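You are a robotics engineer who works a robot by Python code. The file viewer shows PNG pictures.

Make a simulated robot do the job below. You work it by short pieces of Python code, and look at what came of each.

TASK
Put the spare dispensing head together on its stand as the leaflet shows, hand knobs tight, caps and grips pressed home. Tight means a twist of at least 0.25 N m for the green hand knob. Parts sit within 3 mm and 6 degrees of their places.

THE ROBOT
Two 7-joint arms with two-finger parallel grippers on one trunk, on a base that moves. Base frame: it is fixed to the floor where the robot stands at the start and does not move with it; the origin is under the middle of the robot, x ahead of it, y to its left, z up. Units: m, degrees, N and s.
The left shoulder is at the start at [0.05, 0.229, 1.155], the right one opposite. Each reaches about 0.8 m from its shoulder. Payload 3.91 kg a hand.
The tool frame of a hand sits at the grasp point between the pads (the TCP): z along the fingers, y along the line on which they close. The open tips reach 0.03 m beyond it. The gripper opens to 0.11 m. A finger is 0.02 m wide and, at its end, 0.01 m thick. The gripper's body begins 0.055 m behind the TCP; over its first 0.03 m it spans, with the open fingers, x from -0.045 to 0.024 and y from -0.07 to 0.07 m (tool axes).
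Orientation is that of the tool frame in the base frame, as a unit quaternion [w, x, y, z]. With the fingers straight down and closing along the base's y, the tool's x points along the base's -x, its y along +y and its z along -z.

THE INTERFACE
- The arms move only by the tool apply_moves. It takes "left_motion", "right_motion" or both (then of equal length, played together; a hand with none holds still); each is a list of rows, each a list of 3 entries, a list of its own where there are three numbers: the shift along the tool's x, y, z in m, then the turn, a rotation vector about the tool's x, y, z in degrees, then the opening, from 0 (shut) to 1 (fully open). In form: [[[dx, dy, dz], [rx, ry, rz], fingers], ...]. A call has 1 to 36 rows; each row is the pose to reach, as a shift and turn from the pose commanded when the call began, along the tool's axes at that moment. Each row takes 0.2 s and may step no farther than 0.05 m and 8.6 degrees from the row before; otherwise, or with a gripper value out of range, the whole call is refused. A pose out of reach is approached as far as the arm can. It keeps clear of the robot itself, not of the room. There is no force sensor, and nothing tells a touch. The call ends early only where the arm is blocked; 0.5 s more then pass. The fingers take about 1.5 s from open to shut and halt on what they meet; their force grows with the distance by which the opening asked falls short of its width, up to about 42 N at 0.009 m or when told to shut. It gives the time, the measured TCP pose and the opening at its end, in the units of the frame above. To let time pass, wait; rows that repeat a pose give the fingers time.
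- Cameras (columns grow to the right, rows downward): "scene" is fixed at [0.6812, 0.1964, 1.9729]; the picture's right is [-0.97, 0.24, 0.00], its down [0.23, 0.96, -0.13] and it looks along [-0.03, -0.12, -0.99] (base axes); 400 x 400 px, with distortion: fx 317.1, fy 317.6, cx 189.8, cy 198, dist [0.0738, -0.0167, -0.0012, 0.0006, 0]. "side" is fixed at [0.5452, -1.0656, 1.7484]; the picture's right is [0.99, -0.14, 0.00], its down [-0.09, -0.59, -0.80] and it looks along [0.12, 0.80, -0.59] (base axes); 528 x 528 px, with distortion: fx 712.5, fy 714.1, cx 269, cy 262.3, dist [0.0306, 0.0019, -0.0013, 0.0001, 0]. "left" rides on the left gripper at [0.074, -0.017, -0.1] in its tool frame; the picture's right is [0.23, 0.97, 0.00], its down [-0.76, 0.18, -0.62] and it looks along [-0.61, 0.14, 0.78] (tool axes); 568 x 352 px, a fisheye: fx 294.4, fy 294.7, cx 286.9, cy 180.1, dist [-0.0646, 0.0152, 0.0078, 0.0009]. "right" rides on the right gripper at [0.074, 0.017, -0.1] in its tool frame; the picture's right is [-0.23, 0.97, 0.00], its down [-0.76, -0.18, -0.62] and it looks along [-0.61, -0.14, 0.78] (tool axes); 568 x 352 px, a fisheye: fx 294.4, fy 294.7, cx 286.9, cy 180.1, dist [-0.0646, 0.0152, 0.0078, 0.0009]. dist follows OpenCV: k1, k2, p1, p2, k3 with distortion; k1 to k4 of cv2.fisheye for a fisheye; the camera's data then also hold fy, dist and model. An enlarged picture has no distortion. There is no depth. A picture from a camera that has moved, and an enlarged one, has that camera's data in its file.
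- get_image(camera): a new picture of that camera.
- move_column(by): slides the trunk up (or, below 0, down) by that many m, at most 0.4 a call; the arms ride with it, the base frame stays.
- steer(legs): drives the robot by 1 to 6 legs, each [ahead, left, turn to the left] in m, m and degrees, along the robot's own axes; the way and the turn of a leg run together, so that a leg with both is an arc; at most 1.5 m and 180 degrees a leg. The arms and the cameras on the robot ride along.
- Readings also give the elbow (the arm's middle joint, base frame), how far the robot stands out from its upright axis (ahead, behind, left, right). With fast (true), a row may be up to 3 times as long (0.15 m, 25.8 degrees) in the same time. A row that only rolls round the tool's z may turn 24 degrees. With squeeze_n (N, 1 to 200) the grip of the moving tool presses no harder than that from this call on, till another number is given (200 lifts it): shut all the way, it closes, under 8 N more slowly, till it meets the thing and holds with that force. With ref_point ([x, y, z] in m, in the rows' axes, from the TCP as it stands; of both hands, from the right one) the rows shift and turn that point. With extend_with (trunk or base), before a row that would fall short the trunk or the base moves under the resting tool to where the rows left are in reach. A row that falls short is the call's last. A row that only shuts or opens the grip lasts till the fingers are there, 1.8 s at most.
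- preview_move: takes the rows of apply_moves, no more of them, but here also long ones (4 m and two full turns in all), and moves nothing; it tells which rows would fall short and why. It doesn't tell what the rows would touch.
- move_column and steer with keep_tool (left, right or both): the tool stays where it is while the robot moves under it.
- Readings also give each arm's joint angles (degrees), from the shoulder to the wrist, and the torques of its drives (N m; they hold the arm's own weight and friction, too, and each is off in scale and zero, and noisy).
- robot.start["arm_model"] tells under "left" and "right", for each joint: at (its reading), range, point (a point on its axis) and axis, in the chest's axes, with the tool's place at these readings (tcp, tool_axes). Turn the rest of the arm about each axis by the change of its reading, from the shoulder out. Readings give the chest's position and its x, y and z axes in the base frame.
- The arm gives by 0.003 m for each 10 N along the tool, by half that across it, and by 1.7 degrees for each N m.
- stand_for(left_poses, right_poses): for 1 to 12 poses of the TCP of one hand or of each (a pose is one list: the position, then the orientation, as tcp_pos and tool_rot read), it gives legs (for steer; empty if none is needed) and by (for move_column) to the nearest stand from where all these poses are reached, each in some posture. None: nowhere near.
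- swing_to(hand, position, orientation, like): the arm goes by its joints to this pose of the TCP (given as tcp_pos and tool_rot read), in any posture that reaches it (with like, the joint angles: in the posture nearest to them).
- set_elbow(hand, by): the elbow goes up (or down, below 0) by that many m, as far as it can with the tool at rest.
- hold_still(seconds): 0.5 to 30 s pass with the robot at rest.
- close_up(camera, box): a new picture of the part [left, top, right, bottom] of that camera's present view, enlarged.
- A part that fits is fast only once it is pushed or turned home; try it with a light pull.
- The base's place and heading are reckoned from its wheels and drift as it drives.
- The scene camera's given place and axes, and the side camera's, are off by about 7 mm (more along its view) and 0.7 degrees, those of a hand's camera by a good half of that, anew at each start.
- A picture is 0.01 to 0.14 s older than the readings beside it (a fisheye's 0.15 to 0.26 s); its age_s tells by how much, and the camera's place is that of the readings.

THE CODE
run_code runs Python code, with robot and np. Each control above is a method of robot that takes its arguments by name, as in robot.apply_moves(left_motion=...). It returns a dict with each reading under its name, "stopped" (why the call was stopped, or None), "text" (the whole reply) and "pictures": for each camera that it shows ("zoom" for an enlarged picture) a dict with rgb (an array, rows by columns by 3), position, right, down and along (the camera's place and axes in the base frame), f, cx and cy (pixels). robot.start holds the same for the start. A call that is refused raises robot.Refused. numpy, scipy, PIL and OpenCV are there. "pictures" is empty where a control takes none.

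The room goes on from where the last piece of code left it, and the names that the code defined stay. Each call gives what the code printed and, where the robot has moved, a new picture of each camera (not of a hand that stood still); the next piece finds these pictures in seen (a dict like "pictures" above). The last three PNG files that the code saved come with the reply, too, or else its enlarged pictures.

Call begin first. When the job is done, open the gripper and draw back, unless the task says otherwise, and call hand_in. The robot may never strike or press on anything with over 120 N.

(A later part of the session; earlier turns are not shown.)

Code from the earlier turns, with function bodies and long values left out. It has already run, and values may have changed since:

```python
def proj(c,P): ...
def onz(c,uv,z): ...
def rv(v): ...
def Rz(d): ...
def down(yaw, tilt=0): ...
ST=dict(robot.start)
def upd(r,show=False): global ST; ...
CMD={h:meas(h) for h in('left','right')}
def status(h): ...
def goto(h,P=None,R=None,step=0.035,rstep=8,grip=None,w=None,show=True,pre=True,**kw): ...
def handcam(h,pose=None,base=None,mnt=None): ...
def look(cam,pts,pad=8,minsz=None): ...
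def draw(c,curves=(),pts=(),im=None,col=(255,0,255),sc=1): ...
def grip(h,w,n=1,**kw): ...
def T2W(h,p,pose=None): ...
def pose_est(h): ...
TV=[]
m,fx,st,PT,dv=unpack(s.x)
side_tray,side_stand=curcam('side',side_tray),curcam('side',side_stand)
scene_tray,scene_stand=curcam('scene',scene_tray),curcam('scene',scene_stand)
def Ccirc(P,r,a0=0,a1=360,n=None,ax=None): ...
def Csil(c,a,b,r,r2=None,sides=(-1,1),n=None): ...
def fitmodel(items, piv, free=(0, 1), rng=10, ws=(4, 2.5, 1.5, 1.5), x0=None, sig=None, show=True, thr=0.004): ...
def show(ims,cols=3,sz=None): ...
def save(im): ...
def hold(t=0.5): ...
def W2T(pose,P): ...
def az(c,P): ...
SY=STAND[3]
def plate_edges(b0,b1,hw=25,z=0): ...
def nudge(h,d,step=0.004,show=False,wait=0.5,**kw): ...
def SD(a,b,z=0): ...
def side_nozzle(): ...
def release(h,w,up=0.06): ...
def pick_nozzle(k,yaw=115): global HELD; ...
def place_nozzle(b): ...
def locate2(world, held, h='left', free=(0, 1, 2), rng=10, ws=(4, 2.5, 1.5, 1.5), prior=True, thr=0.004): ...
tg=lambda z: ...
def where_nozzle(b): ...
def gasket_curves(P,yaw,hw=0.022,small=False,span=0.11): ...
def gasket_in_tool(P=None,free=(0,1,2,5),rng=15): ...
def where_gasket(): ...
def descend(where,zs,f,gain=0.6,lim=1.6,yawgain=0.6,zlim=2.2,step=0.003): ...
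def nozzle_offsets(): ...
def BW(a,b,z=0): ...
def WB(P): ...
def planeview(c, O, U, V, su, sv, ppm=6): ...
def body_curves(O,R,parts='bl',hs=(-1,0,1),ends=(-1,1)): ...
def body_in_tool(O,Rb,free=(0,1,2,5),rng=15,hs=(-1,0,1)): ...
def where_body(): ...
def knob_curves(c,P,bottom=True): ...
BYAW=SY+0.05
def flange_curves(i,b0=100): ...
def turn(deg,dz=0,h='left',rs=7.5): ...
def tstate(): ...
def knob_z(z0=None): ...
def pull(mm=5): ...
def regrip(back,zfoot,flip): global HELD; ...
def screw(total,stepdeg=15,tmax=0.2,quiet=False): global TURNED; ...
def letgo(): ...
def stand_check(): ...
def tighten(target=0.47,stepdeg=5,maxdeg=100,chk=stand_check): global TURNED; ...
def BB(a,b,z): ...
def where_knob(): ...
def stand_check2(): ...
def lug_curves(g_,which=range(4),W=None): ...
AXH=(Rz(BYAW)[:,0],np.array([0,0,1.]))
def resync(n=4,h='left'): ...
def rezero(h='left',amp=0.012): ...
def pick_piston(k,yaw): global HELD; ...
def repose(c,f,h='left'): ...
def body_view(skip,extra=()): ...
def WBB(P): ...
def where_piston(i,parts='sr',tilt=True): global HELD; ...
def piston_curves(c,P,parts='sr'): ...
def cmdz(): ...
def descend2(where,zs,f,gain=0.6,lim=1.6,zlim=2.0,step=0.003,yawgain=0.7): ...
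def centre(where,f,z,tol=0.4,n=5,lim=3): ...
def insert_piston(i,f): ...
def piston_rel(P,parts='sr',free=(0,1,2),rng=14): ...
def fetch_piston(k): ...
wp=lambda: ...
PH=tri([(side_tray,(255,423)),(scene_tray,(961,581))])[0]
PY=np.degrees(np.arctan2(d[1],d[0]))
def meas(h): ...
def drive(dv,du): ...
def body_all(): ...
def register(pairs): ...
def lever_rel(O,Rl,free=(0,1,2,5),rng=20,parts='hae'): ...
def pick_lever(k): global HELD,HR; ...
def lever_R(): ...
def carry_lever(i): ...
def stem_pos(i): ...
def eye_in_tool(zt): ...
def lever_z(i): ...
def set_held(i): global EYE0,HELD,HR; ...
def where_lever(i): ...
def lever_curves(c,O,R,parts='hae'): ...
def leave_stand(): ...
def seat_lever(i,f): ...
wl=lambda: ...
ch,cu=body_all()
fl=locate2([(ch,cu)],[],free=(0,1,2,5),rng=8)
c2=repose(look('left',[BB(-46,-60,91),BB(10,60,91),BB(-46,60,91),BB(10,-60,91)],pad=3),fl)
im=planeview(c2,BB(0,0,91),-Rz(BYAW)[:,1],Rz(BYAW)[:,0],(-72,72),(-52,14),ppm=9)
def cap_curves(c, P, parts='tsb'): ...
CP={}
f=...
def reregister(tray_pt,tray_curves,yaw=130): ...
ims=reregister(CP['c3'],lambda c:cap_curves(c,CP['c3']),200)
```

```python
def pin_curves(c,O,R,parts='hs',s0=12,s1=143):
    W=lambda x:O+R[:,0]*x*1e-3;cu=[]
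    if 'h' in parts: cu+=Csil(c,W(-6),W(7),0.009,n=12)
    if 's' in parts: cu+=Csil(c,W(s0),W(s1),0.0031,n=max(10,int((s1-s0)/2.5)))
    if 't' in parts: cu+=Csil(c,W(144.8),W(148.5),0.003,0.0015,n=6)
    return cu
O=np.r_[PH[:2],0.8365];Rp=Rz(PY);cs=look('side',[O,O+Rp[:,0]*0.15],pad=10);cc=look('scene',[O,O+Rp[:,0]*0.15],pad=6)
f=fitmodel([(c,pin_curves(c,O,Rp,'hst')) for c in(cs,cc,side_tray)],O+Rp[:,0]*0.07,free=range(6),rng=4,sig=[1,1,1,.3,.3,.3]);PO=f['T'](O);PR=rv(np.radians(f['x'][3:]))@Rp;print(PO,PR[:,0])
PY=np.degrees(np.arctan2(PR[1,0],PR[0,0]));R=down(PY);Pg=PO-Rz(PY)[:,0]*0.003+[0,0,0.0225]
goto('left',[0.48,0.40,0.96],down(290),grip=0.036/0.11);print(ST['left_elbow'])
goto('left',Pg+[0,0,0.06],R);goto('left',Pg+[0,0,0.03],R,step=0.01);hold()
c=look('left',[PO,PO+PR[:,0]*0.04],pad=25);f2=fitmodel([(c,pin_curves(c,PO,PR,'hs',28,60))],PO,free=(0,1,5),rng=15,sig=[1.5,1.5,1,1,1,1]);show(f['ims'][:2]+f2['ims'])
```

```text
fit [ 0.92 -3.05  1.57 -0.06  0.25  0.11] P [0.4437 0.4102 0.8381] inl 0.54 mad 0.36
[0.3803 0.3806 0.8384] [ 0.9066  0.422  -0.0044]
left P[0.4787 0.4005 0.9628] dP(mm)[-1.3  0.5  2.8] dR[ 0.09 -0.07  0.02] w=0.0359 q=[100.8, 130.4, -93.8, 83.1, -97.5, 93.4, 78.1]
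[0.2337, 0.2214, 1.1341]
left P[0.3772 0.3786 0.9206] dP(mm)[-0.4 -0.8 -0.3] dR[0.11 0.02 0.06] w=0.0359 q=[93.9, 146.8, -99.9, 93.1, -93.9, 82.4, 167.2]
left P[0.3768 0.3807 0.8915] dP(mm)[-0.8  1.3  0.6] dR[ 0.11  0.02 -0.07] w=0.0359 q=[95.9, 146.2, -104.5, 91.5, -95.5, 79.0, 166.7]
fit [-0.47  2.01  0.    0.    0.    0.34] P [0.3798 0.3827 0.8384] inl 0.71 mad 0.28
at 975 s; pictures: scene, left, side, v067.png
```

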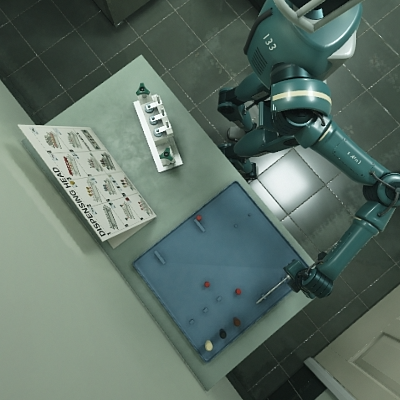

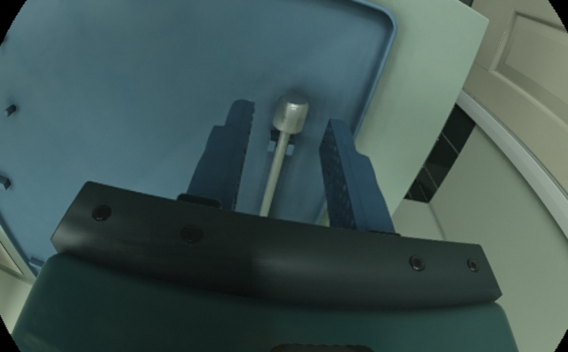

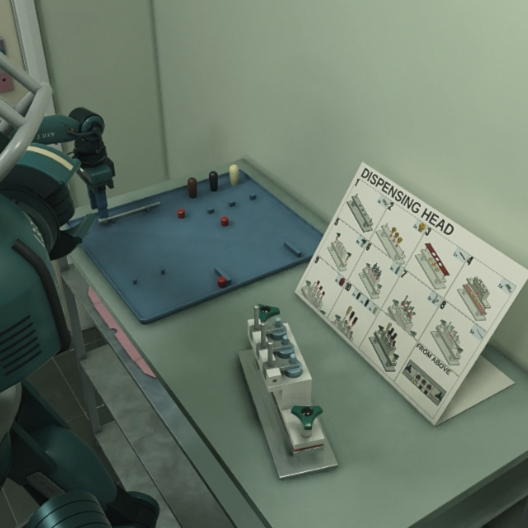

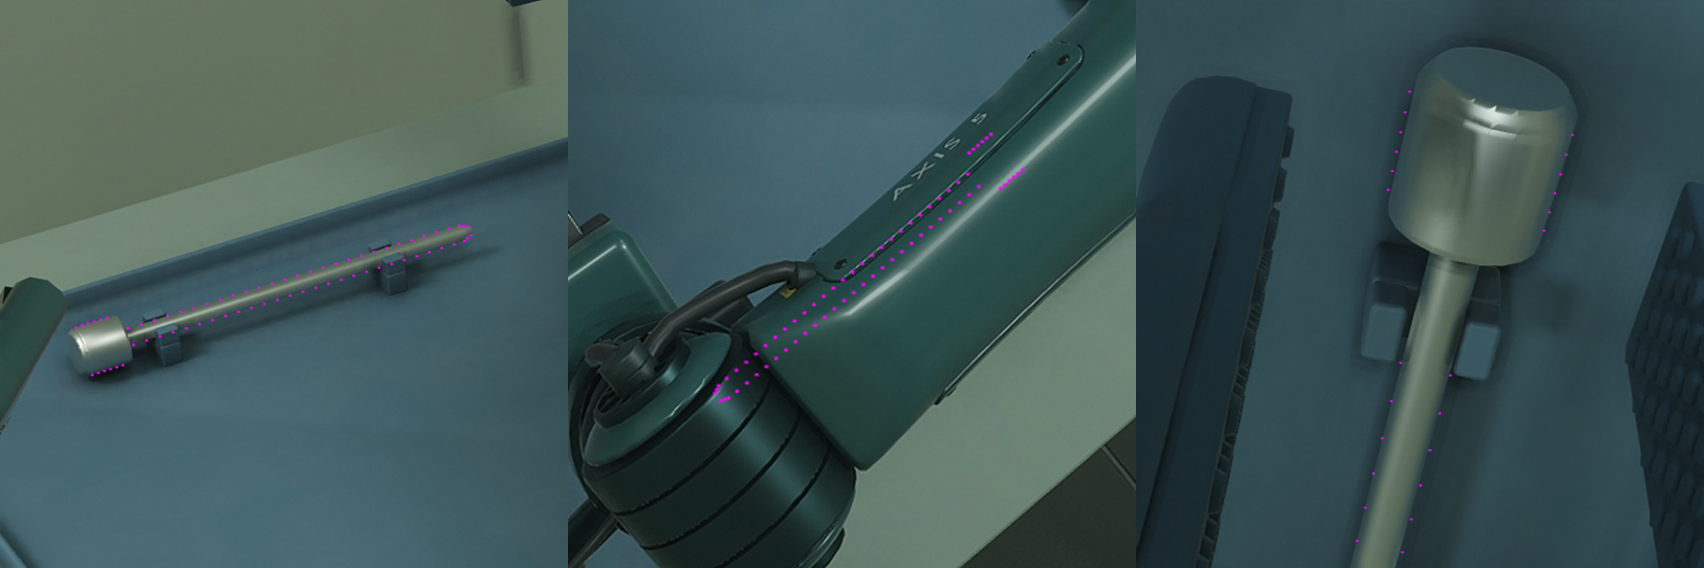

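```python
O=np.r_[PH[:2],0.8365];Rp=Rz(24.85)
f=fitmodel([(c,pin_curves(c,O,Rp,'hst')) for c in(scene_tray,side_tray,TV[4])],O+Rp[:,0]*0.07,free=range(6),rng=3,sig=[1,1,1,.3,.3,.3]);PO=f['T'](O);PR=rv(np.radians(f['x'][3:]))@Rp;print(PO,PR[:,0])
upd(robot.set_elbow(hand='left',by=0.09));print(status('left'),ST['left_elbow'])
PY=np.degrees(np.arctan2(PR[1,0],PR[0,0]));R=down(PY);Pg=PO-Rz(PY)[:,0]*0.003+[0,0,0.0225]
goto('left',Pg+[0,0,0.02],R,step=0.01,pre=False);goto('left',Pg,R,step=0.006);hold()
def pin_rel(O,Rp,s1=45,free=(0,1,5)):
    c=look('left',[O,O+Rp[:,0]*0.03],pad=25);cu=pin_curves(c,O,Rp,'hs',30,s1)+[Ccirc(O-Rp[:,0]*0.009,0.0075,ax=(Rp[:,1],Rp[:,2]))]
    f=fitmodel([(c,cu)],O,free=free,rng=15,sig=[2,2,1,1,1,.3]);f['t']=W2T(CMD['left'],f['P']);print('pin head in tool',f['t']*1e3);return f
f2=pin_rel(PO,PR);show(f2['ims']+[look('side',[PO],minsz=100)])
```

```text
fit [ 0.25 -0.32 -0.19 -0.02  0.07 -0.1 ] P [0.4431 0.4129 0.8363] inl 0.64 mad 0.33
[0.3795 0.3836 0.8364] [ 0.9082  0.4186 -0.0013]
left P[0.3766 0.381  0.8918] dP(mm)[-1.   1.6  0.9] dR[ 0.09  0.14 -0.07] w=0.0359 q=[74.6, 140.6, -110.4, 91.4, -77.3, 60.1, 165.5] [0.1858, 0.1976, 1.2279]
left P[0.3756 0.3835 0.8809] dP(mm)[-1.2  1.1  2. ] dR[0.11 0.02 0.14] w=0.0359 q=[72.8, 138.7, -112.9, 90.0, -74.7, 56.5, 164.2]
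left P[0.3767 0.3819 0.8589] dP(mm)[-0.1 -0.5 -0. ] dR[0.22 0.05 0.14] w=0.0359 q=[64.3, 133.5, -117.5, 88.9, -64.7, 46.4, 160.8]
fit [ 0.46  1.12  0.    0.    0.   -0.17] P [0.38   0.3847 0.8364] inl 0.79 mad 0.35
pin head in tool [-3.8852  0.8228 22.5   ]
at 979 s; pictures: scene, left, side, v068.png
```

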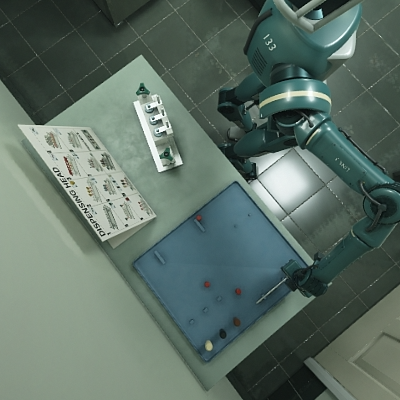

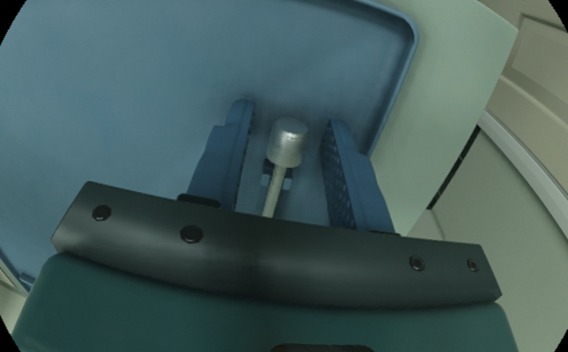

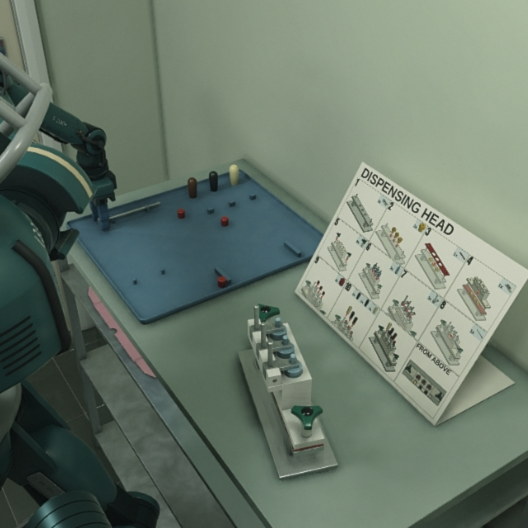

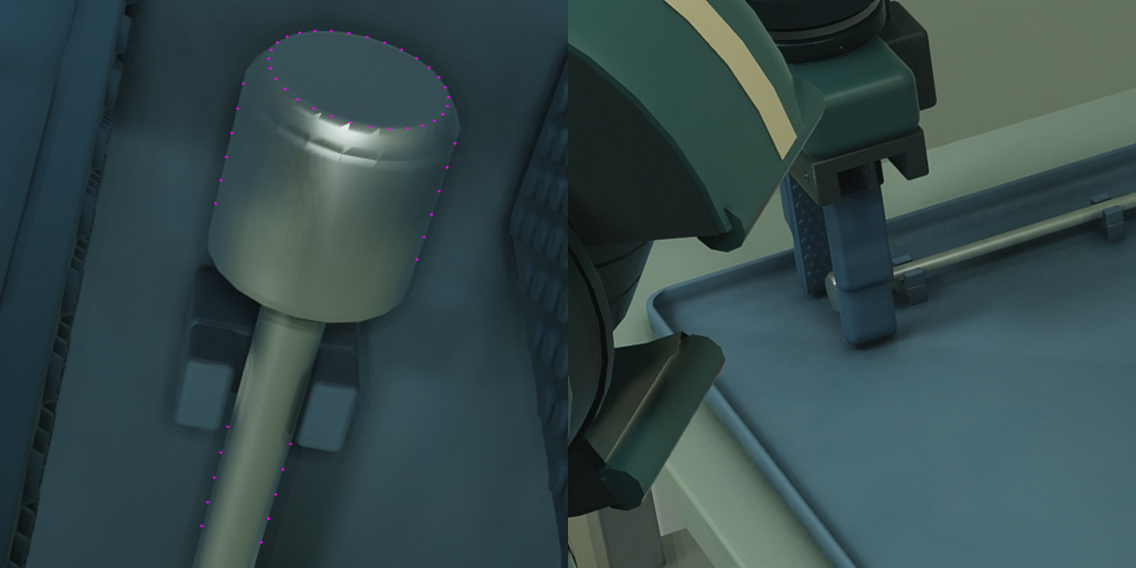

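```python
for i in range(3):
    e=f2['t']-[-0.003,0,0.0225]
    if abs(e[1])<0.0003: break
    nudge('left',CMD['left'][1]@(e*[0.8,0.8,0]));f2=pin_rel(PO,PR)
w=grip('left',0.0,squeeze_n=40);print(w);assert 0.015<w<0.019
nudge('left',[0,0,0.015],step=0.003);nudge('left',[0,0,0.04],step=0.01)
O=T2W('left',f2['t']*[1,0,1]);f2=pin_rel(O,PR,free=(0,1,2,5));HELD=f2['t']
cs=look('side',[O,O+PR[:,0]*0.15],pad=10);f=fitmodel([(cs,pin_curves(cs,O,PR,'st',20))],O,free=(2,3,4),rng=8);show(f2['ims']+f['ims'])
```

```text
fit [0.18 0.53 0.   0.   0.   0.01] P [0.3797 0.3842 0.8364] inl 0.81 mad 0.29
pin head in tool [-2.6778 -0.2483 22.5   ]
0.0168
fit [ 0.14  0.27 -0.27  0.    0.   -0.35] P [0.3797 0.3846 0.8911] inl 0.45 mad 0.24
pin head in tool [-2.9212  0.1827 22.768 ]
fit [ 0.    0.    0.14 -7.57 -3.26  0.  ] P [0.3796 0.3844 0.8915] inl 0.95 mad 0.06
at 986 s; pictures: scene, left, side, v069.png
```

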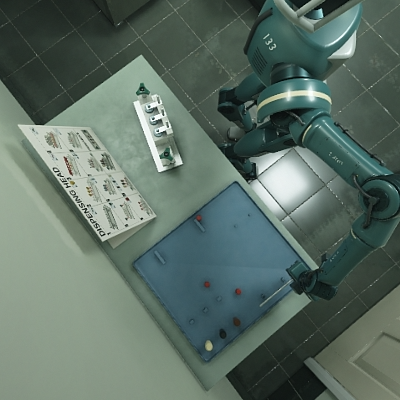

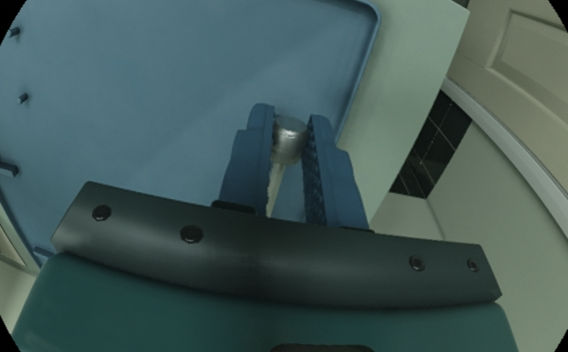

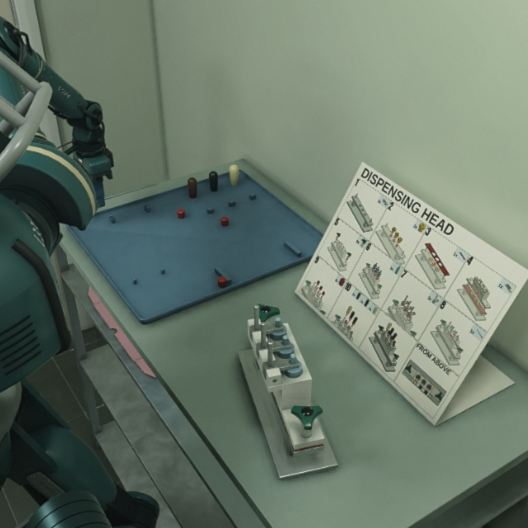

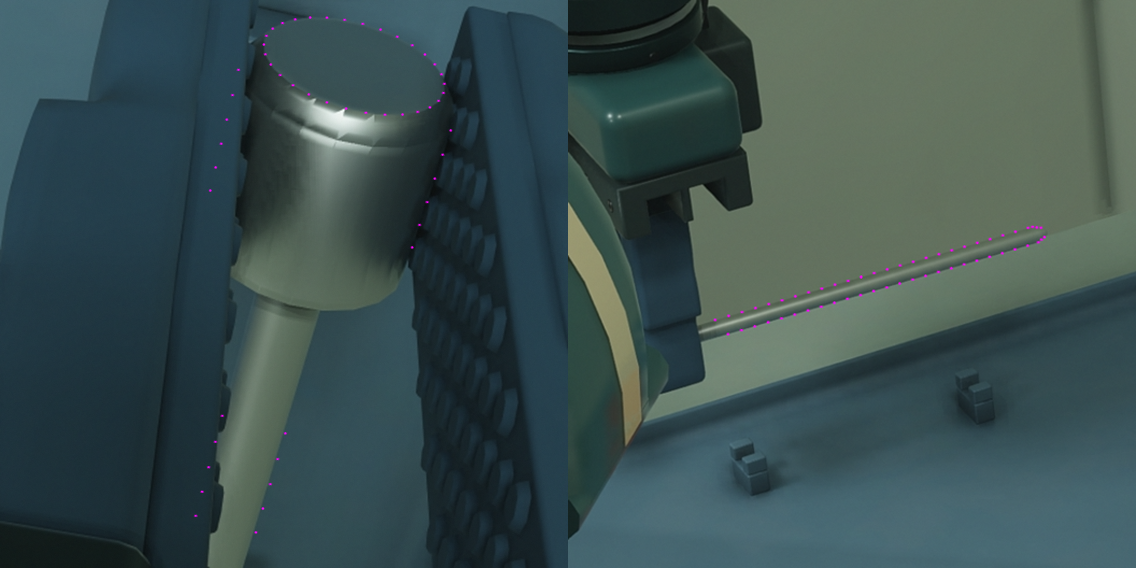

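```python
HELD=np.array([-0.0029,0.0,0.0227])
goto('left',[0.42,0.37,0.98],down(290),step=0.02,rstep=6)
goto('left',[0.55,0.25,1.02],down(200),step=0.02,rstep=6);print(ST['left_elbow'])
if ST['left_elbow'][2]>1.24: upd(robot.set_elbow(hand='left',by=1.21-ST['left_elbow'][2]))
goto('left',[0.62,0.08,1.08],down(110),step=0.02,rstep=6)
R=down(BYAW+90)
goto('left',BB(-50,-100,215),R,step=0.025);hold();resync(5)
goto('left',BB(-36,-245,200),R,step=0.025);goto('left',BB(-36,-245,81.1)-R@HELD,R,step=0.012);hold()
O=T2W('left',HELD);Rp=Rz(BYAW+90)
cs=look('side',[O,O+Rp[:,0]*0.18],pad=10);cc=look('scene',[O,O+Rp[:,0]*0.18],pad=6);ch=look('left',[O,BB(0,-100,0)],pad=50)
show([draw(c,[k[0] for k in pin_curves(c,O,Rp,'hst')]) for c in(cs,cc,ch)])
```

```text
left P[0.4217 0.3683 0.9807] dP(mm)[ 1.7 -1.7  0.7] dR[ 0.09 -0.07  0.02] w=0.0168 q=[53.0, 140.9, -94.6, 95.5, -61.1, 60.9, 71.2]
left P[0.5482 0.2485 1.0202] dP(mm)[-1.8 -1.5  0.2] dR[-0.02  0.11  0.1 ] w=0.0168 q=[54.6, 131.8, -71.6, 111.5, -71.6, 73.6, 16.3]
[0.2629, 0.2069, 1.289]
left P[0.6218 0.0804 1.0813] dP(mm)[1.8 0.4 1.3] dR[-0.09  0.07 -0.14] w=0.0168 q=[78.7, 102.3, -60.0, 122.8, -77.3, 104.5, -32.0]
left P[ 0.6676 -0.3359  1.0912] dP(mm)[-1.1 -1.1 -1.6] dR[-0.01  0.16 -0.09] w=0.0168 q=[99.1, 23.2, -81.7, 96.7, -79.9, 100.7, 7.0]
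resync [ 0.3 -0.7  0. ] [0.01 0.08 0.01]
left P[ 0.6997 -0.4759  1.0784] dP(mm)[0.7 1.3 0.6] dR[ 0.   -0.   -0.09] w=0.0168 q=[99.1, -4.7, -84.8, 58.5, -84.6, 98.5, -4.2]
left P[ 0.6993 -0.4788  0.9812] dP(mm)[ 0.   1.3 -0.4] dR[ 0.   -0.   -0.09] w=0.0168 q=[90.0, -4.2, -90.4, 61.2, -89.9, 89.6, -2.8]
at 1009 s; pictures: scene, left, side, v070.png
```

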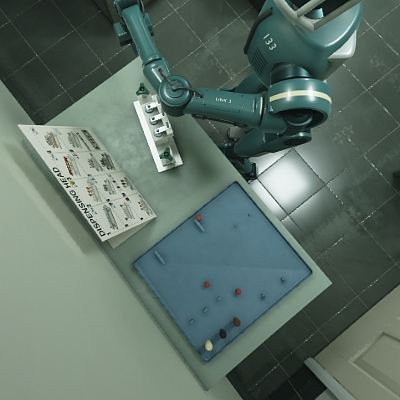

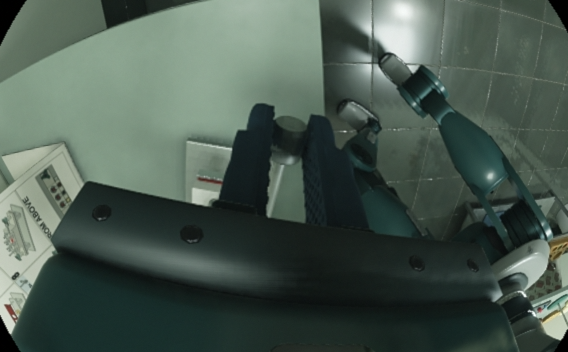

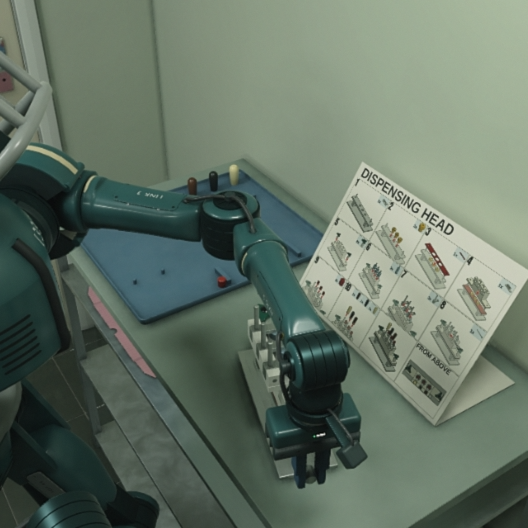

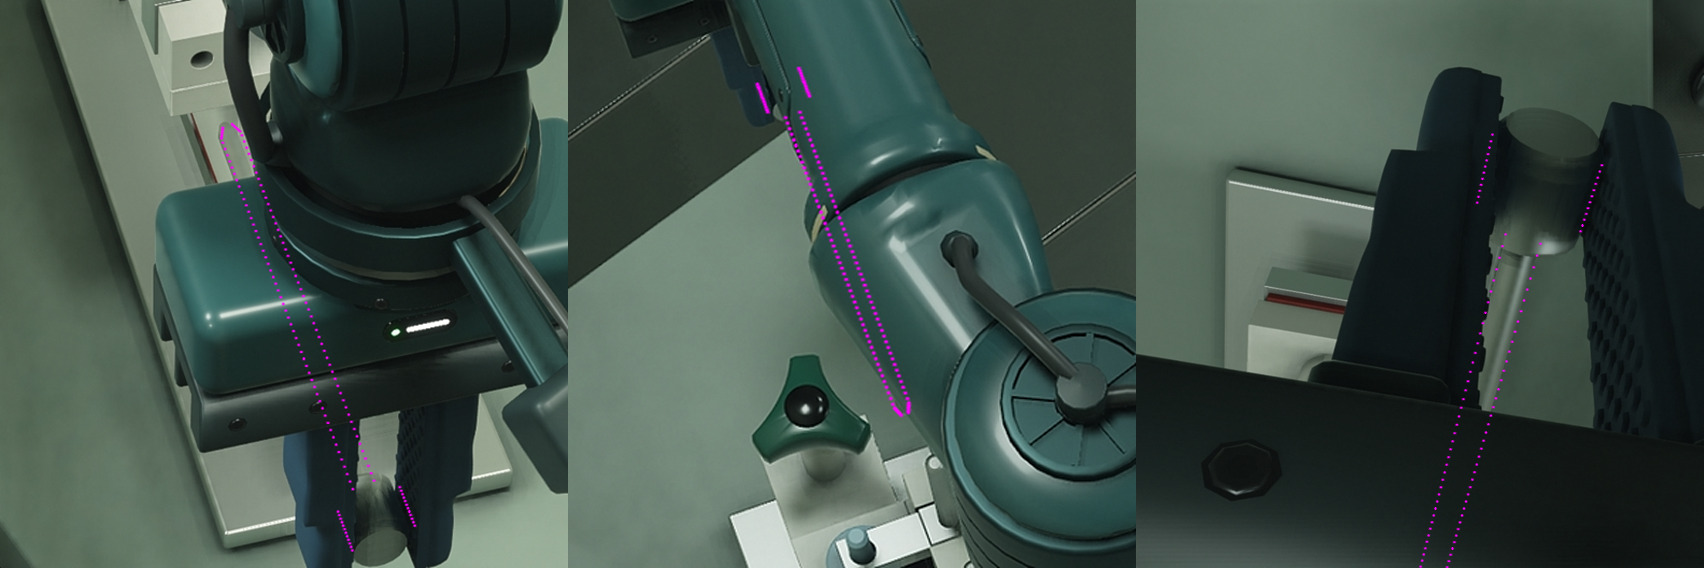

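```python
PB=-245.
def pin_to(b,da=0,dz=0,dyaw=0,dpitch=0,step=0.004):
    global PB
    ax=T2W('left',HELD)+Rz(BYAW)@np.array([da,b-PB,dz])*1e-3;R=rv(np.radians(dpitch)*Rz(BYAW)[:,0])@Rz(dyaw)@CMD['left'][1];PB=b
    goto('left',ax-R@HELD,R,step=step,show=False,pre=False);hold()
def where_pin(tip=True):
    pose=pose_est('left');O=T2W('left',HELD,pose);Rp=np.stack([-pose[1][:,0],pose[1][:,1],-pose[1][:,2]],1);W=lambda x:O+Rp[:,0]*x*1e-3;ims=[];out={}
    c1=look('side',[O]);cu=[Ccirc(W(-9),0.0075,ax=(Rp[:,1],Rp[:,2]))]+Csil(c1,W(12),W(30),0.0031,n=12)
    f1=fitmodel([(c1,cu)],O,free=(0,2),rng=8,show=False,thr=0.002);out['head']=WBB(f1['P'])-[-36,0,81.1];ims+=f1['ims'];s='head %s %.2f'%(np.round(out['head'],2),f1['inl'])
    if tip:
        c2=look('side',[W(145)]);cu=pin_curves(c2,O,Rp,'st',125,143)+[Ccirc(W(149),0.0013,200,340,n=6,ax=(Rp[:,1],-Rp[:,2]))]
        f2=fitmodel([(c2,cu)],W(149),free=(0,2),rng=8,show=False,thr=0.002);out['tip']=WBB(f2['P'])-[-36,0,81.1];s+=' tip %s %.2f'%(np.round(out['tip'],2),f2['inl'])
        f3=fitmodel([(c2,[Ccirc(BB(-36,-68,81.1),0.0034,ax=AXH)])],BB(-36,-68,81.1),free=(0,2),rng=5,show=False);s+=' hole %s'%np.round(WBB(f3['P'])-[-36,0,81.1],2)
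        im=draw(c2,[f2['T'](np.vstack([k[0] for k in cu]))],sc=3);u=(proj(c2,W(149))[0]*3).astype(int);ims.append(im[u[1]-280:u[1]+280,u[0]-280:u[0]+280])
    print(s,'read',np.round(WBB(T2W('left',HELD,meas('left')))-[-36,0,81.1],1),'cmd',np.round(WBB(T2W('left',HELD))-[-36,0,81.1],1));out['ims']=ims;return out
o=where_pin();ims=o['ims'];pin_to(-226);o=where_pin();show(ims+o['ims'],cols=4,sz=450)
```

```text
head [  -1.44 -243.92   -1.33] 0.79 tip [ -0.75 -94.98  -0.58] 0.76 hole [ -0.12 -67.99   0.24] read [   0.1 -243.7   -0.3] cmd [  -0. -245.   -0.]
head [  -0.92 -225.95   -0.54] 0.77 tip [ -0.24 -77.01  -0.22] 0.68 hole [ -0.12 -67.99   0.26] read [   0.2 -226.1   -1.1] cmd [  -0. -226.   -0.]
at 1011 s; pictures: scene, left, side, v071.png
```

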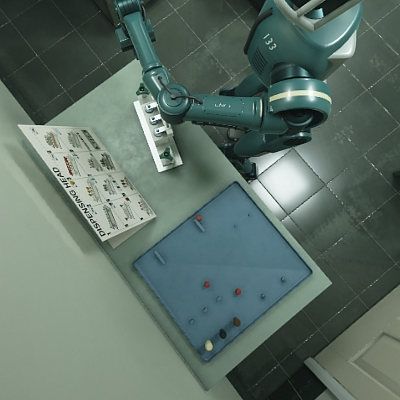

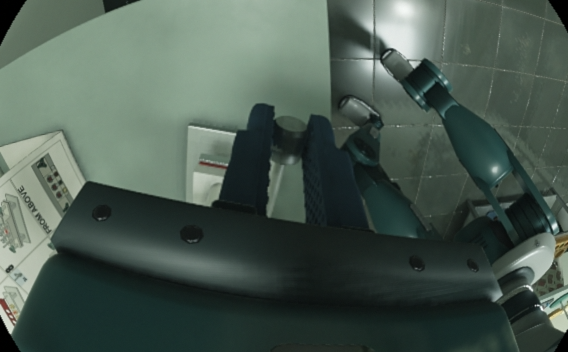

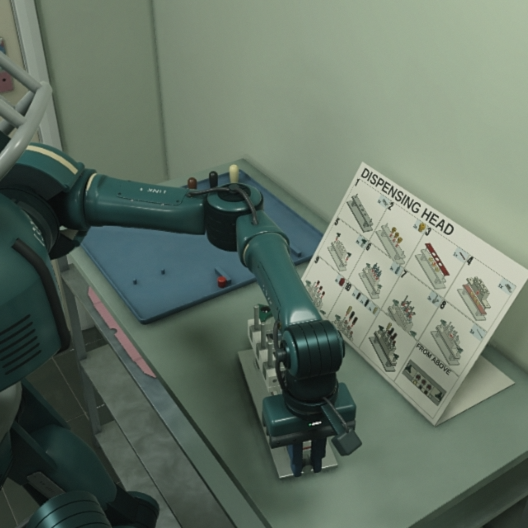

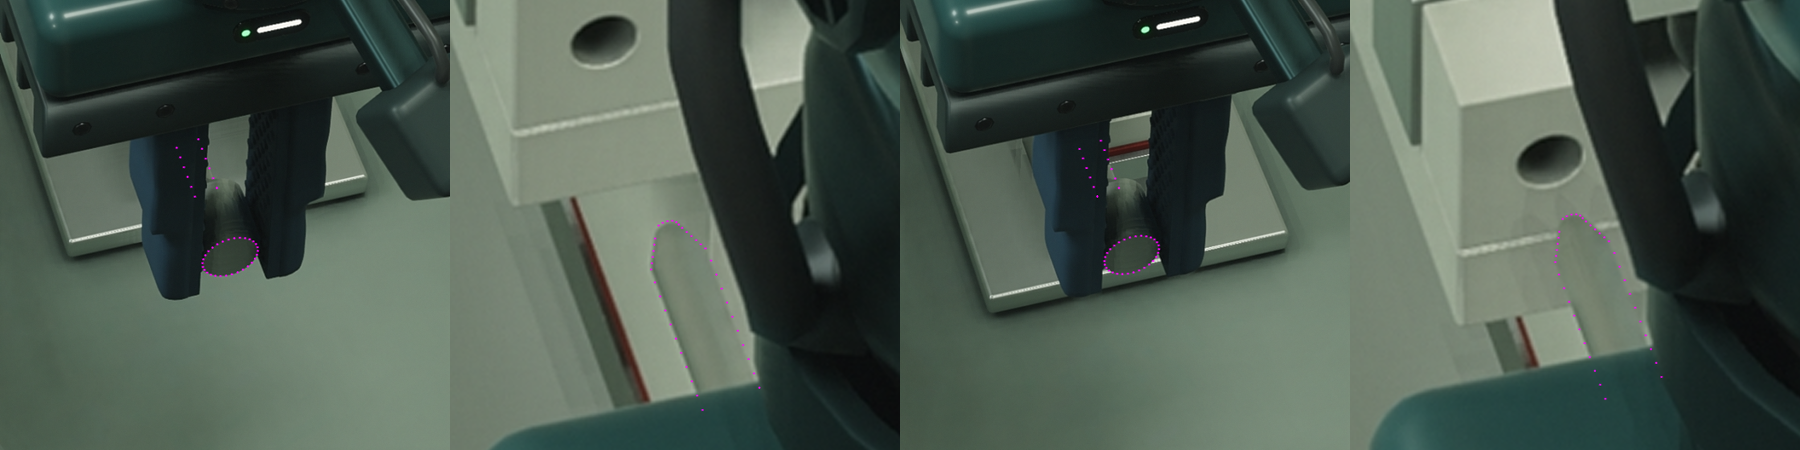

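```python
import inspect
f=where_pin(tip=True);show(f['ims'])
```

```text
head [  -0.91 -225.95   -0.53] 0.77 tip [ -0.24 -77.01  -0.21] 0.71 hole [ -0.12 -67.99   0.26] read [   0.2 -226.1   -1.1] cmd [  -0. -226.   -0.]
at 1011 s; pictures: v072.png
```

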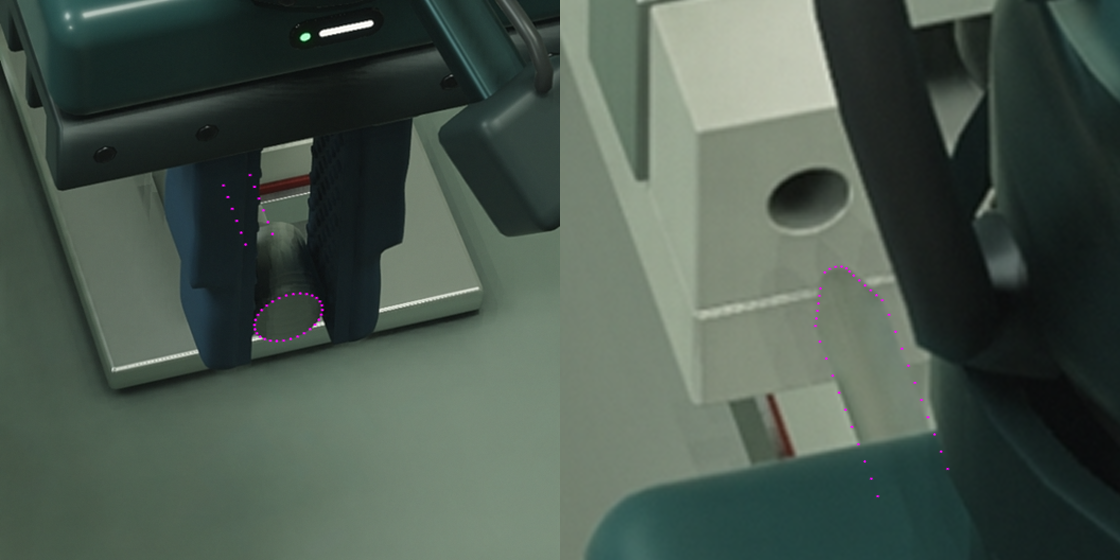

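```python
pin_to(-219,0.3,0.5);f=where_pin(True);ims=f['ims'][1:]
pin_to(-212,step=0.002);f=where_pin(False);
c2=look('side',[BB(-36,-68,81)]);ims.append(c2['rgb']);print(status('left'));print(ST['left_joint torques'] if 'left_joint torques' in ST else [k for k in ST])
show(ims)
```

```text
head [  -0.57 -218.04   -0.1 ] 0.80 tip [  0.56 -69.15   3.72] 0.42 hole [ -0.13 -67.99   0.27] read [   0.1 -217.7    1.6] cmd [   0.3 -219.     0.5]
head [  -0.67 -212.54   -0.05] 0.83 read [   0.7 -213.    -1.4] cmd [   0.3 -212.     0.5]
left P[ 0.6963 -0.4482  0.9802] dP(mm)[ 0.5 -0.9 -1.9] dR[ 0.   -0.   -0.09] w=0.0168 q=[90.1, 2.8, -90.4, 71.1, -89.9, 89.6, 0.2]
[15.85, 0.29, 5.33, -0.05, -0.11, -0.02, 0.05]
at 1015 s; pictures: scene, left, side, v073.png
```

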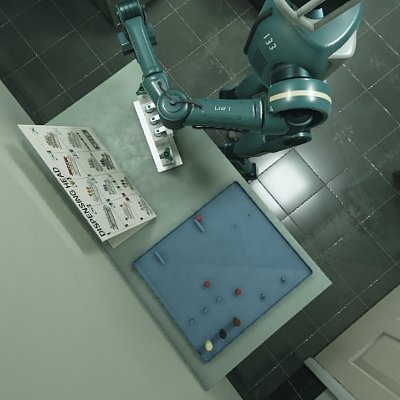

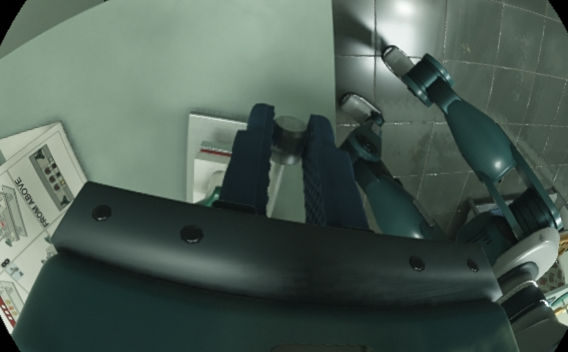

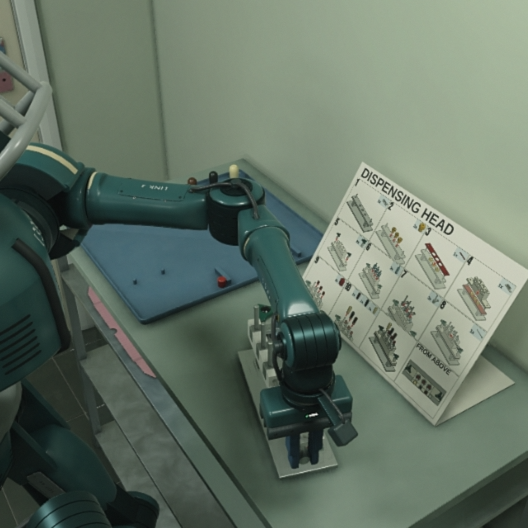

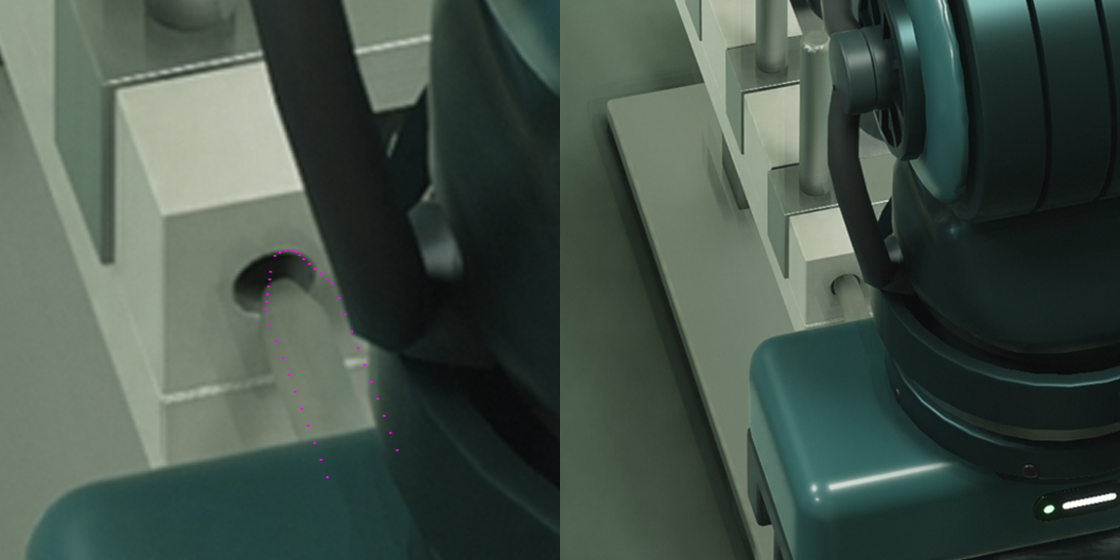

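```python
def push_pin(bs,step=0.002,lag=2.0):
    for b in bs:
        pin_to(b,step=step);f=where_pin(False)
        rb=np.mean([WBB(T2W('left',HELD,meas('left')))[1]])
        print('   tq',ST['left_joint torques'])
        if b-rb>lag: print('HALT lag',b-rb);return f,False
    return f,True
f,ok=push_pin([-205,-200,-196,-190,-184,-179])
c2=look('side',[BB(-36,-68,81)]);show(f['ims']+[c2['rgb']])
```

```text
head [  -0.44 -204.27   -0.68] 0.77 read [   0.7 -204.1   -0.5] cmd [   0.3 -205.     0.5]
   tq [15.9, -0.4, 5.52, 0.37, -0.09, -0.04, 0.03]
head [  -0.27 -199.29    0.41] 0.81 read [   0.5 -199.1   -0.4] cmd [   0.3 -200.     0.5]
   tq [16.03, -0.34, 5.6, -0.12, -0.07, -0.02, 0.02]
head [  -0.31 -195.53    0.28] 0.75 read [   0.4 -195.4   -0.8] cmd [   0.3 -196.     0.5]
   tq [15.8, 0.31, 5.63, 0.06, -0.08, -0.01, 0.03]
head [  -1.31 -189.46   -0.06] 0.69 read [  -0.4 -189.4   -1.3] cmd [   0.3 -190.     0.5]
   tq [15.52, -0.38, 5.52, 0.38, 0.06, -0.02, 0.13]
head [  -0.35 -183.56    0.72] 0.81 read [   0.4 -183.5   -0.7] cmd [   0.3 -184.     0.5]
   tq [15.99, -0.14, 5.68, -0.03, -0.12, 0.01, -0.01]
head [   0.28 -179.06   -1.07] 0.80 read [   1.4 -179.2   -1.7] cmd [   0.3 -179.     0.5]
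   tq [15.49, -0.25, 5.61, 0.2, -0.08, -0.08, 0.01]
at 1026 s; pictures: scene, left, side, v074.png
```

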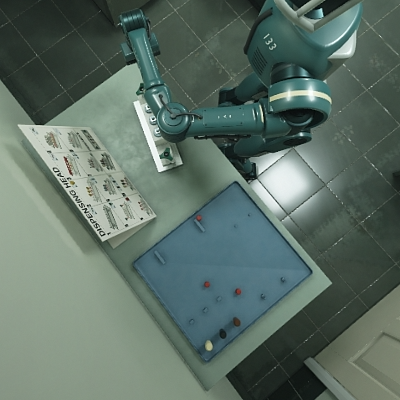

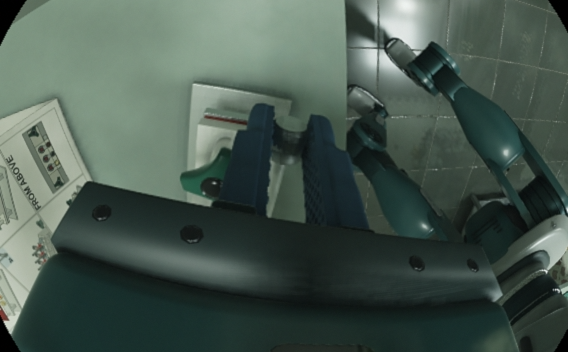

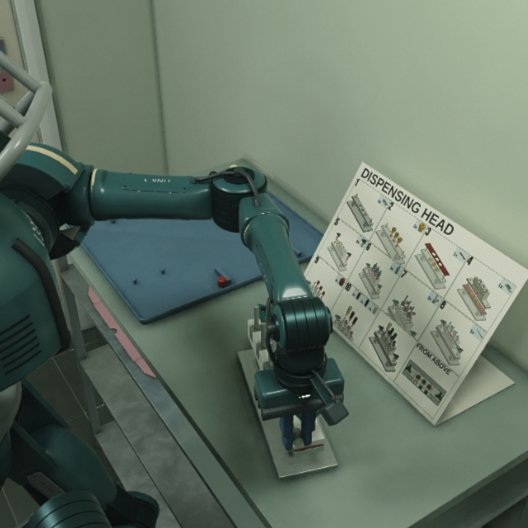

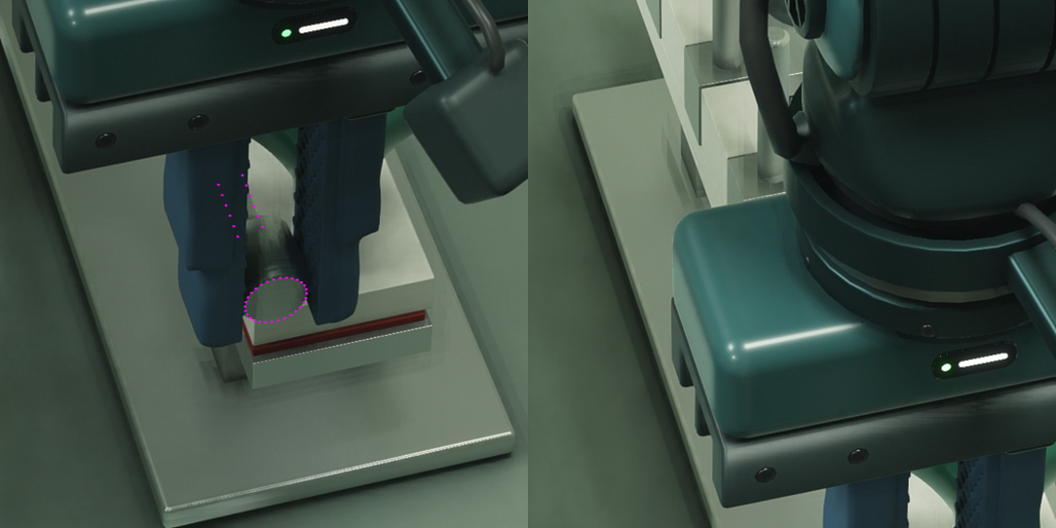

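```python
f,ok=push_pin([-170,-161,-156,-152,-143,-138,-133,-125,-117])
c2=look('side',[BB(-36,-68,81)]);show(f['ims']+[c2['rgb']])
```

```text
head [  -0.14 -169.62    0.15] 0.80 read [   0.4 -169.5   -1.1] cmd [   0.3 -170.     0.5]
   tq [15.62, -0.46, 5.95, 0.07, -0.12, -0.03, 0.04]
head [  -0.69 -160.35   -0.49] 0.79 read [  -0.4 -160.2   -0.7] cmd [   0.3 -161.     0.5]
   tq [15.19, -0.12, 5.69, 0.16, -0.01, -0.04, 0.03]
head [  -0.26 -156.15    1.12] 0.75 read [   1.1 -156.4   -0.5] cmd [   0.3 -156.     0.5]
   tq [15.17, -0.43, 5.89, -0.02, -0.11, -0.05, 0.05]
head [  -0.72 -150.74    0.15] 0.77 read [   0.6 -150.4   -0. ] cmd [   0.3 -152.     0.5]
   tq [15.12, -0.32, 5.76, 0.23, -0.11, -0.04, 0.02]
head [  -0.23 -143.1     1.28] 0.69 read [   0.8 -143.3   -0.2] cmd [   0.3 -143.     0.5]
   tq [15.84, -0.2, 6.04, -0.14, -0.13, 0.02, -0.03]
head [  -0.71 -137.18    0.33] 0.71 read [  -0.8 -136.9   -0.5] cmd [   0.3 -138.     0.5]
   tq [15.57, -0.26, 5.91, 0.07, 0.06, 0.08, 0.08]
head [  -0.37 -132.29   -0.69] 0.73 read [  -0.3 -132.    -0.8] cmd [   0.3 -133.     0.5]
   tq [15.26, -0.22, 6.0, 0.07, -0.09, -0.02, 0.04]
head [   0.4  -124.06   -0.96] 0.77 read [   1.  -123.7   -0.3] cmd [   0.3 -125.     0.5]
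   tq [15.17, -0.44, 5.85, 0.17, -0.09, -0.03, 0.03]
head [  -0.79 -117.87    1.91] 0.80 read [   0.1 -118.4    0.2] cmd [   0.3 -117.     0.5]
   tq [14.79, -0.23, 5.95, 0.03, -0.09, -0.03, 0.04]
at 1043 s; pictures: scene, left, side, v075.png
```

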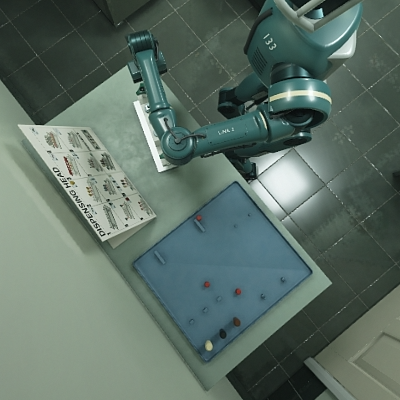

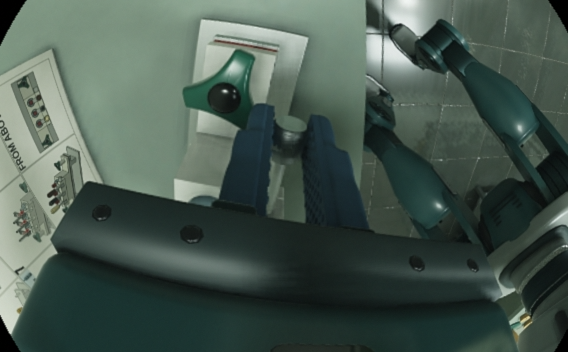

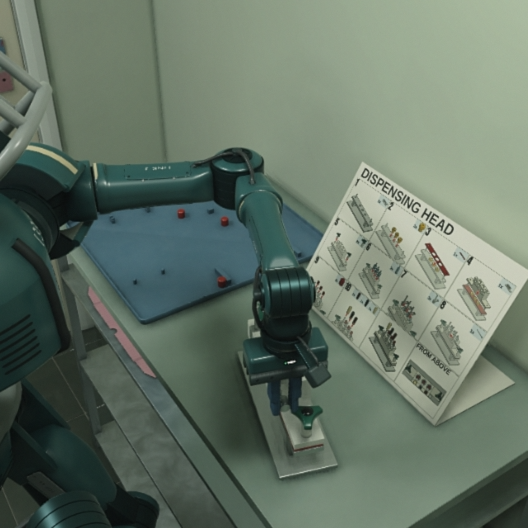

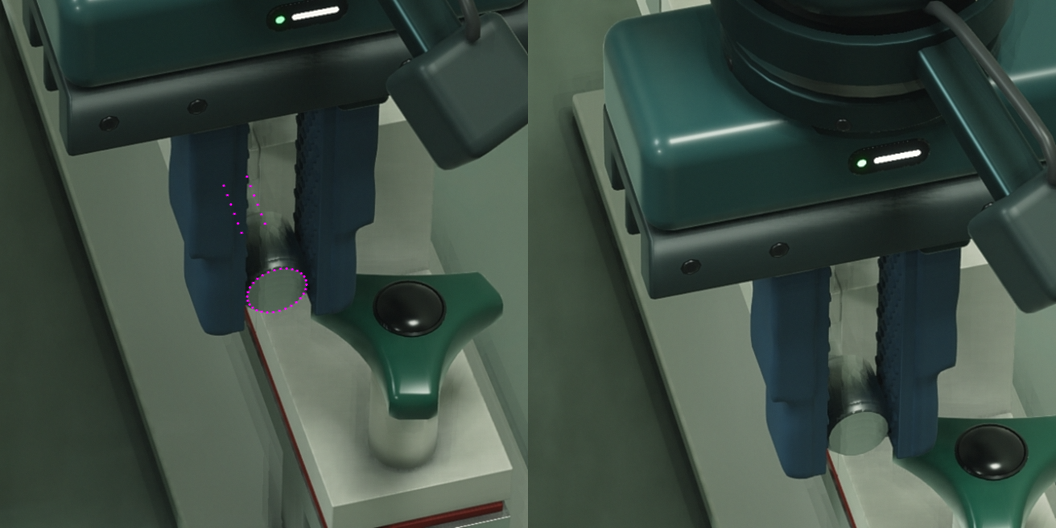

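```python
f,ok=push_pin([-112,-108,-100,-95,-90,-85,-81])
c2=look('side',[BB(-36,-68,81)]);show(f['ims']+[c2['rgb']])
```

```text
head [  -0.53 -112.      0.08] 0.69 read [  -0.5 -112.    -0.9] cmd [   0.3 -112.     0.5]
   tq [14.95, 0.18, 6.06, -0.14, -0.09, 0.01, 0.03]
head [  -0.6  -106.66    0.01] 0.75 read [  -0.3 -106.2   -1.2] cmd [   0.3 -108.     0.5]
   tq [14.76, -0.43, 5.79, 0.23, 0.07, -0.1, 0.06]
head [ -0.27 -99.69  -0.14] 0.79 read [ -0.8 -99.5  -0.6] cmd [   0.3 -100.     0.5]
   tq [14.93, 0.71, 6.27, 0.03, -0.15, 0.07, 0.03]
head [ -0.17 -94.56  -0.32] 0.75 read [  0.4 -94.5  -0.6] cmd [  0.3 -95.    0.5]
   tq [15.59, -0.04, 6.42, 0.05, -0.06, 0.09, -0.01]
head [ -0.3  -89.36   0.23] 0.74 read [  0.5 -89.2  -0.7] cmd [  0.3 -90.    0.5]
   tq [14.98, 0.62, 6.1, 0.11, -0.12, 0.05, 0.03]
head [  0.26 -85.11   0.13] 0.76 read [  1.2 -85.3   0.1] cmd [  0.3 -85.    0.5]
   tq [15.61, 0.31, 6.56, -0.18, -0.26, 0.12, 0.0]
head [ -0.31 -81.45   0.04] 0.75 read [  0.7 -81.8  -1. ] cmd [  0.3 -81.    0.5]
   tq [15.11, 0.38, 6.22, 0.25, -0.04, 0.13, 0.06]
at 1056 s; pictures: scene, left, side, v076.png
```

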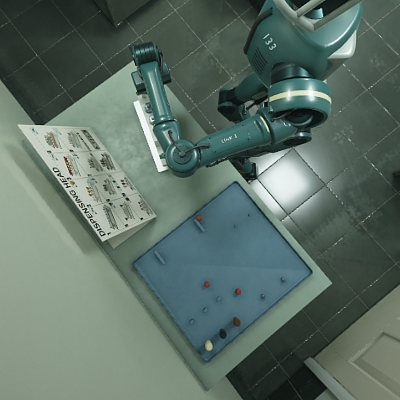

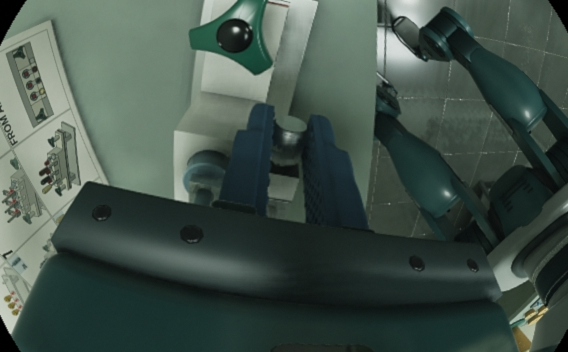

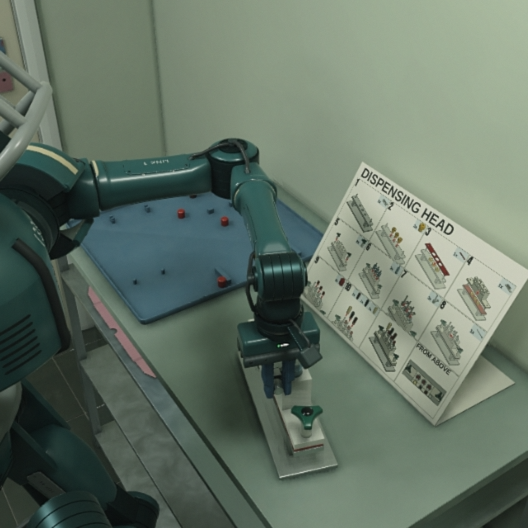

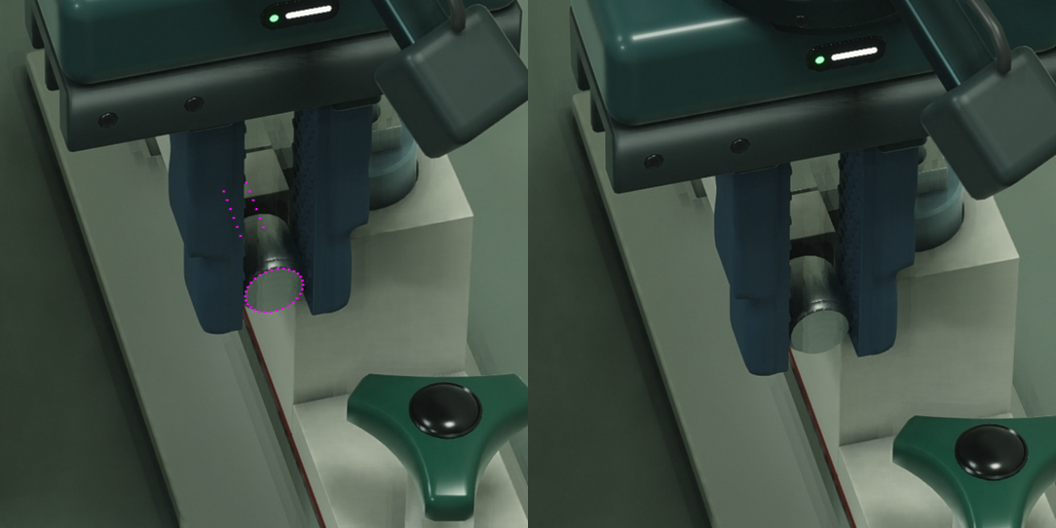

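```python
ims=[]
for b in [-79,-77.5,-76.5,-75.5,-74.5]:
    pin_to(b,step=0.001);f=where_pin(False);print('   tq',ST['left_joint torques'])
    ims.append(look('side',[BB(-36,-74,81)],minsz=70)['rgb'])
    if b-WBB(T2W('left',HELD,meas('left')))[1]>1.8: break
show(ims)
```

```text
head [ -0.45 -79.07  -0.55] 0.68 read [ -0.6 -79.1  -0.6] cmd [  0.3 -79.    0.5]
   tq [13.78, -0.52, 5.59, 0.8, 0.24, 0.04, 0.05]
head [ -0.29 -77.3   -0.24] 0.75 read [  0.1 -77.3  -0.4] cmd [  0.3 -77.5   0.5]
   tq [15.2, 0.75, 6.33, 0.03, -0.23, 0.12, 0.01]
head [  0.26 -76.04  -0.68] 0.68 read [  0.9 -75.9  -0.7] cmd [  0.3 -76.5   0.5]
   tq [14.29, -0.11, 6.01, -0.03, -0.09, -0.02, 0.04]
head [ -0.33 -76.36  -0.02] 0.73 read [  0.6 -76.9  -0.8] cmd [  0.3 -75.5   0.5]
   tq [14.45, 0.81, 5.76, 0.12, 0.08, 0.58, 0.01]
head [ -0.27 -76.    -0.37] 0.71 read [  0.6 -76.8  -0.8] cmd [  0.3 -74.5   0.5]
   tq [14.68, 1.37, 5.31, 0.64, 0.19, 1.1, 0.04]
at 1061 s; pictures: scene, left, side, v077.png
```

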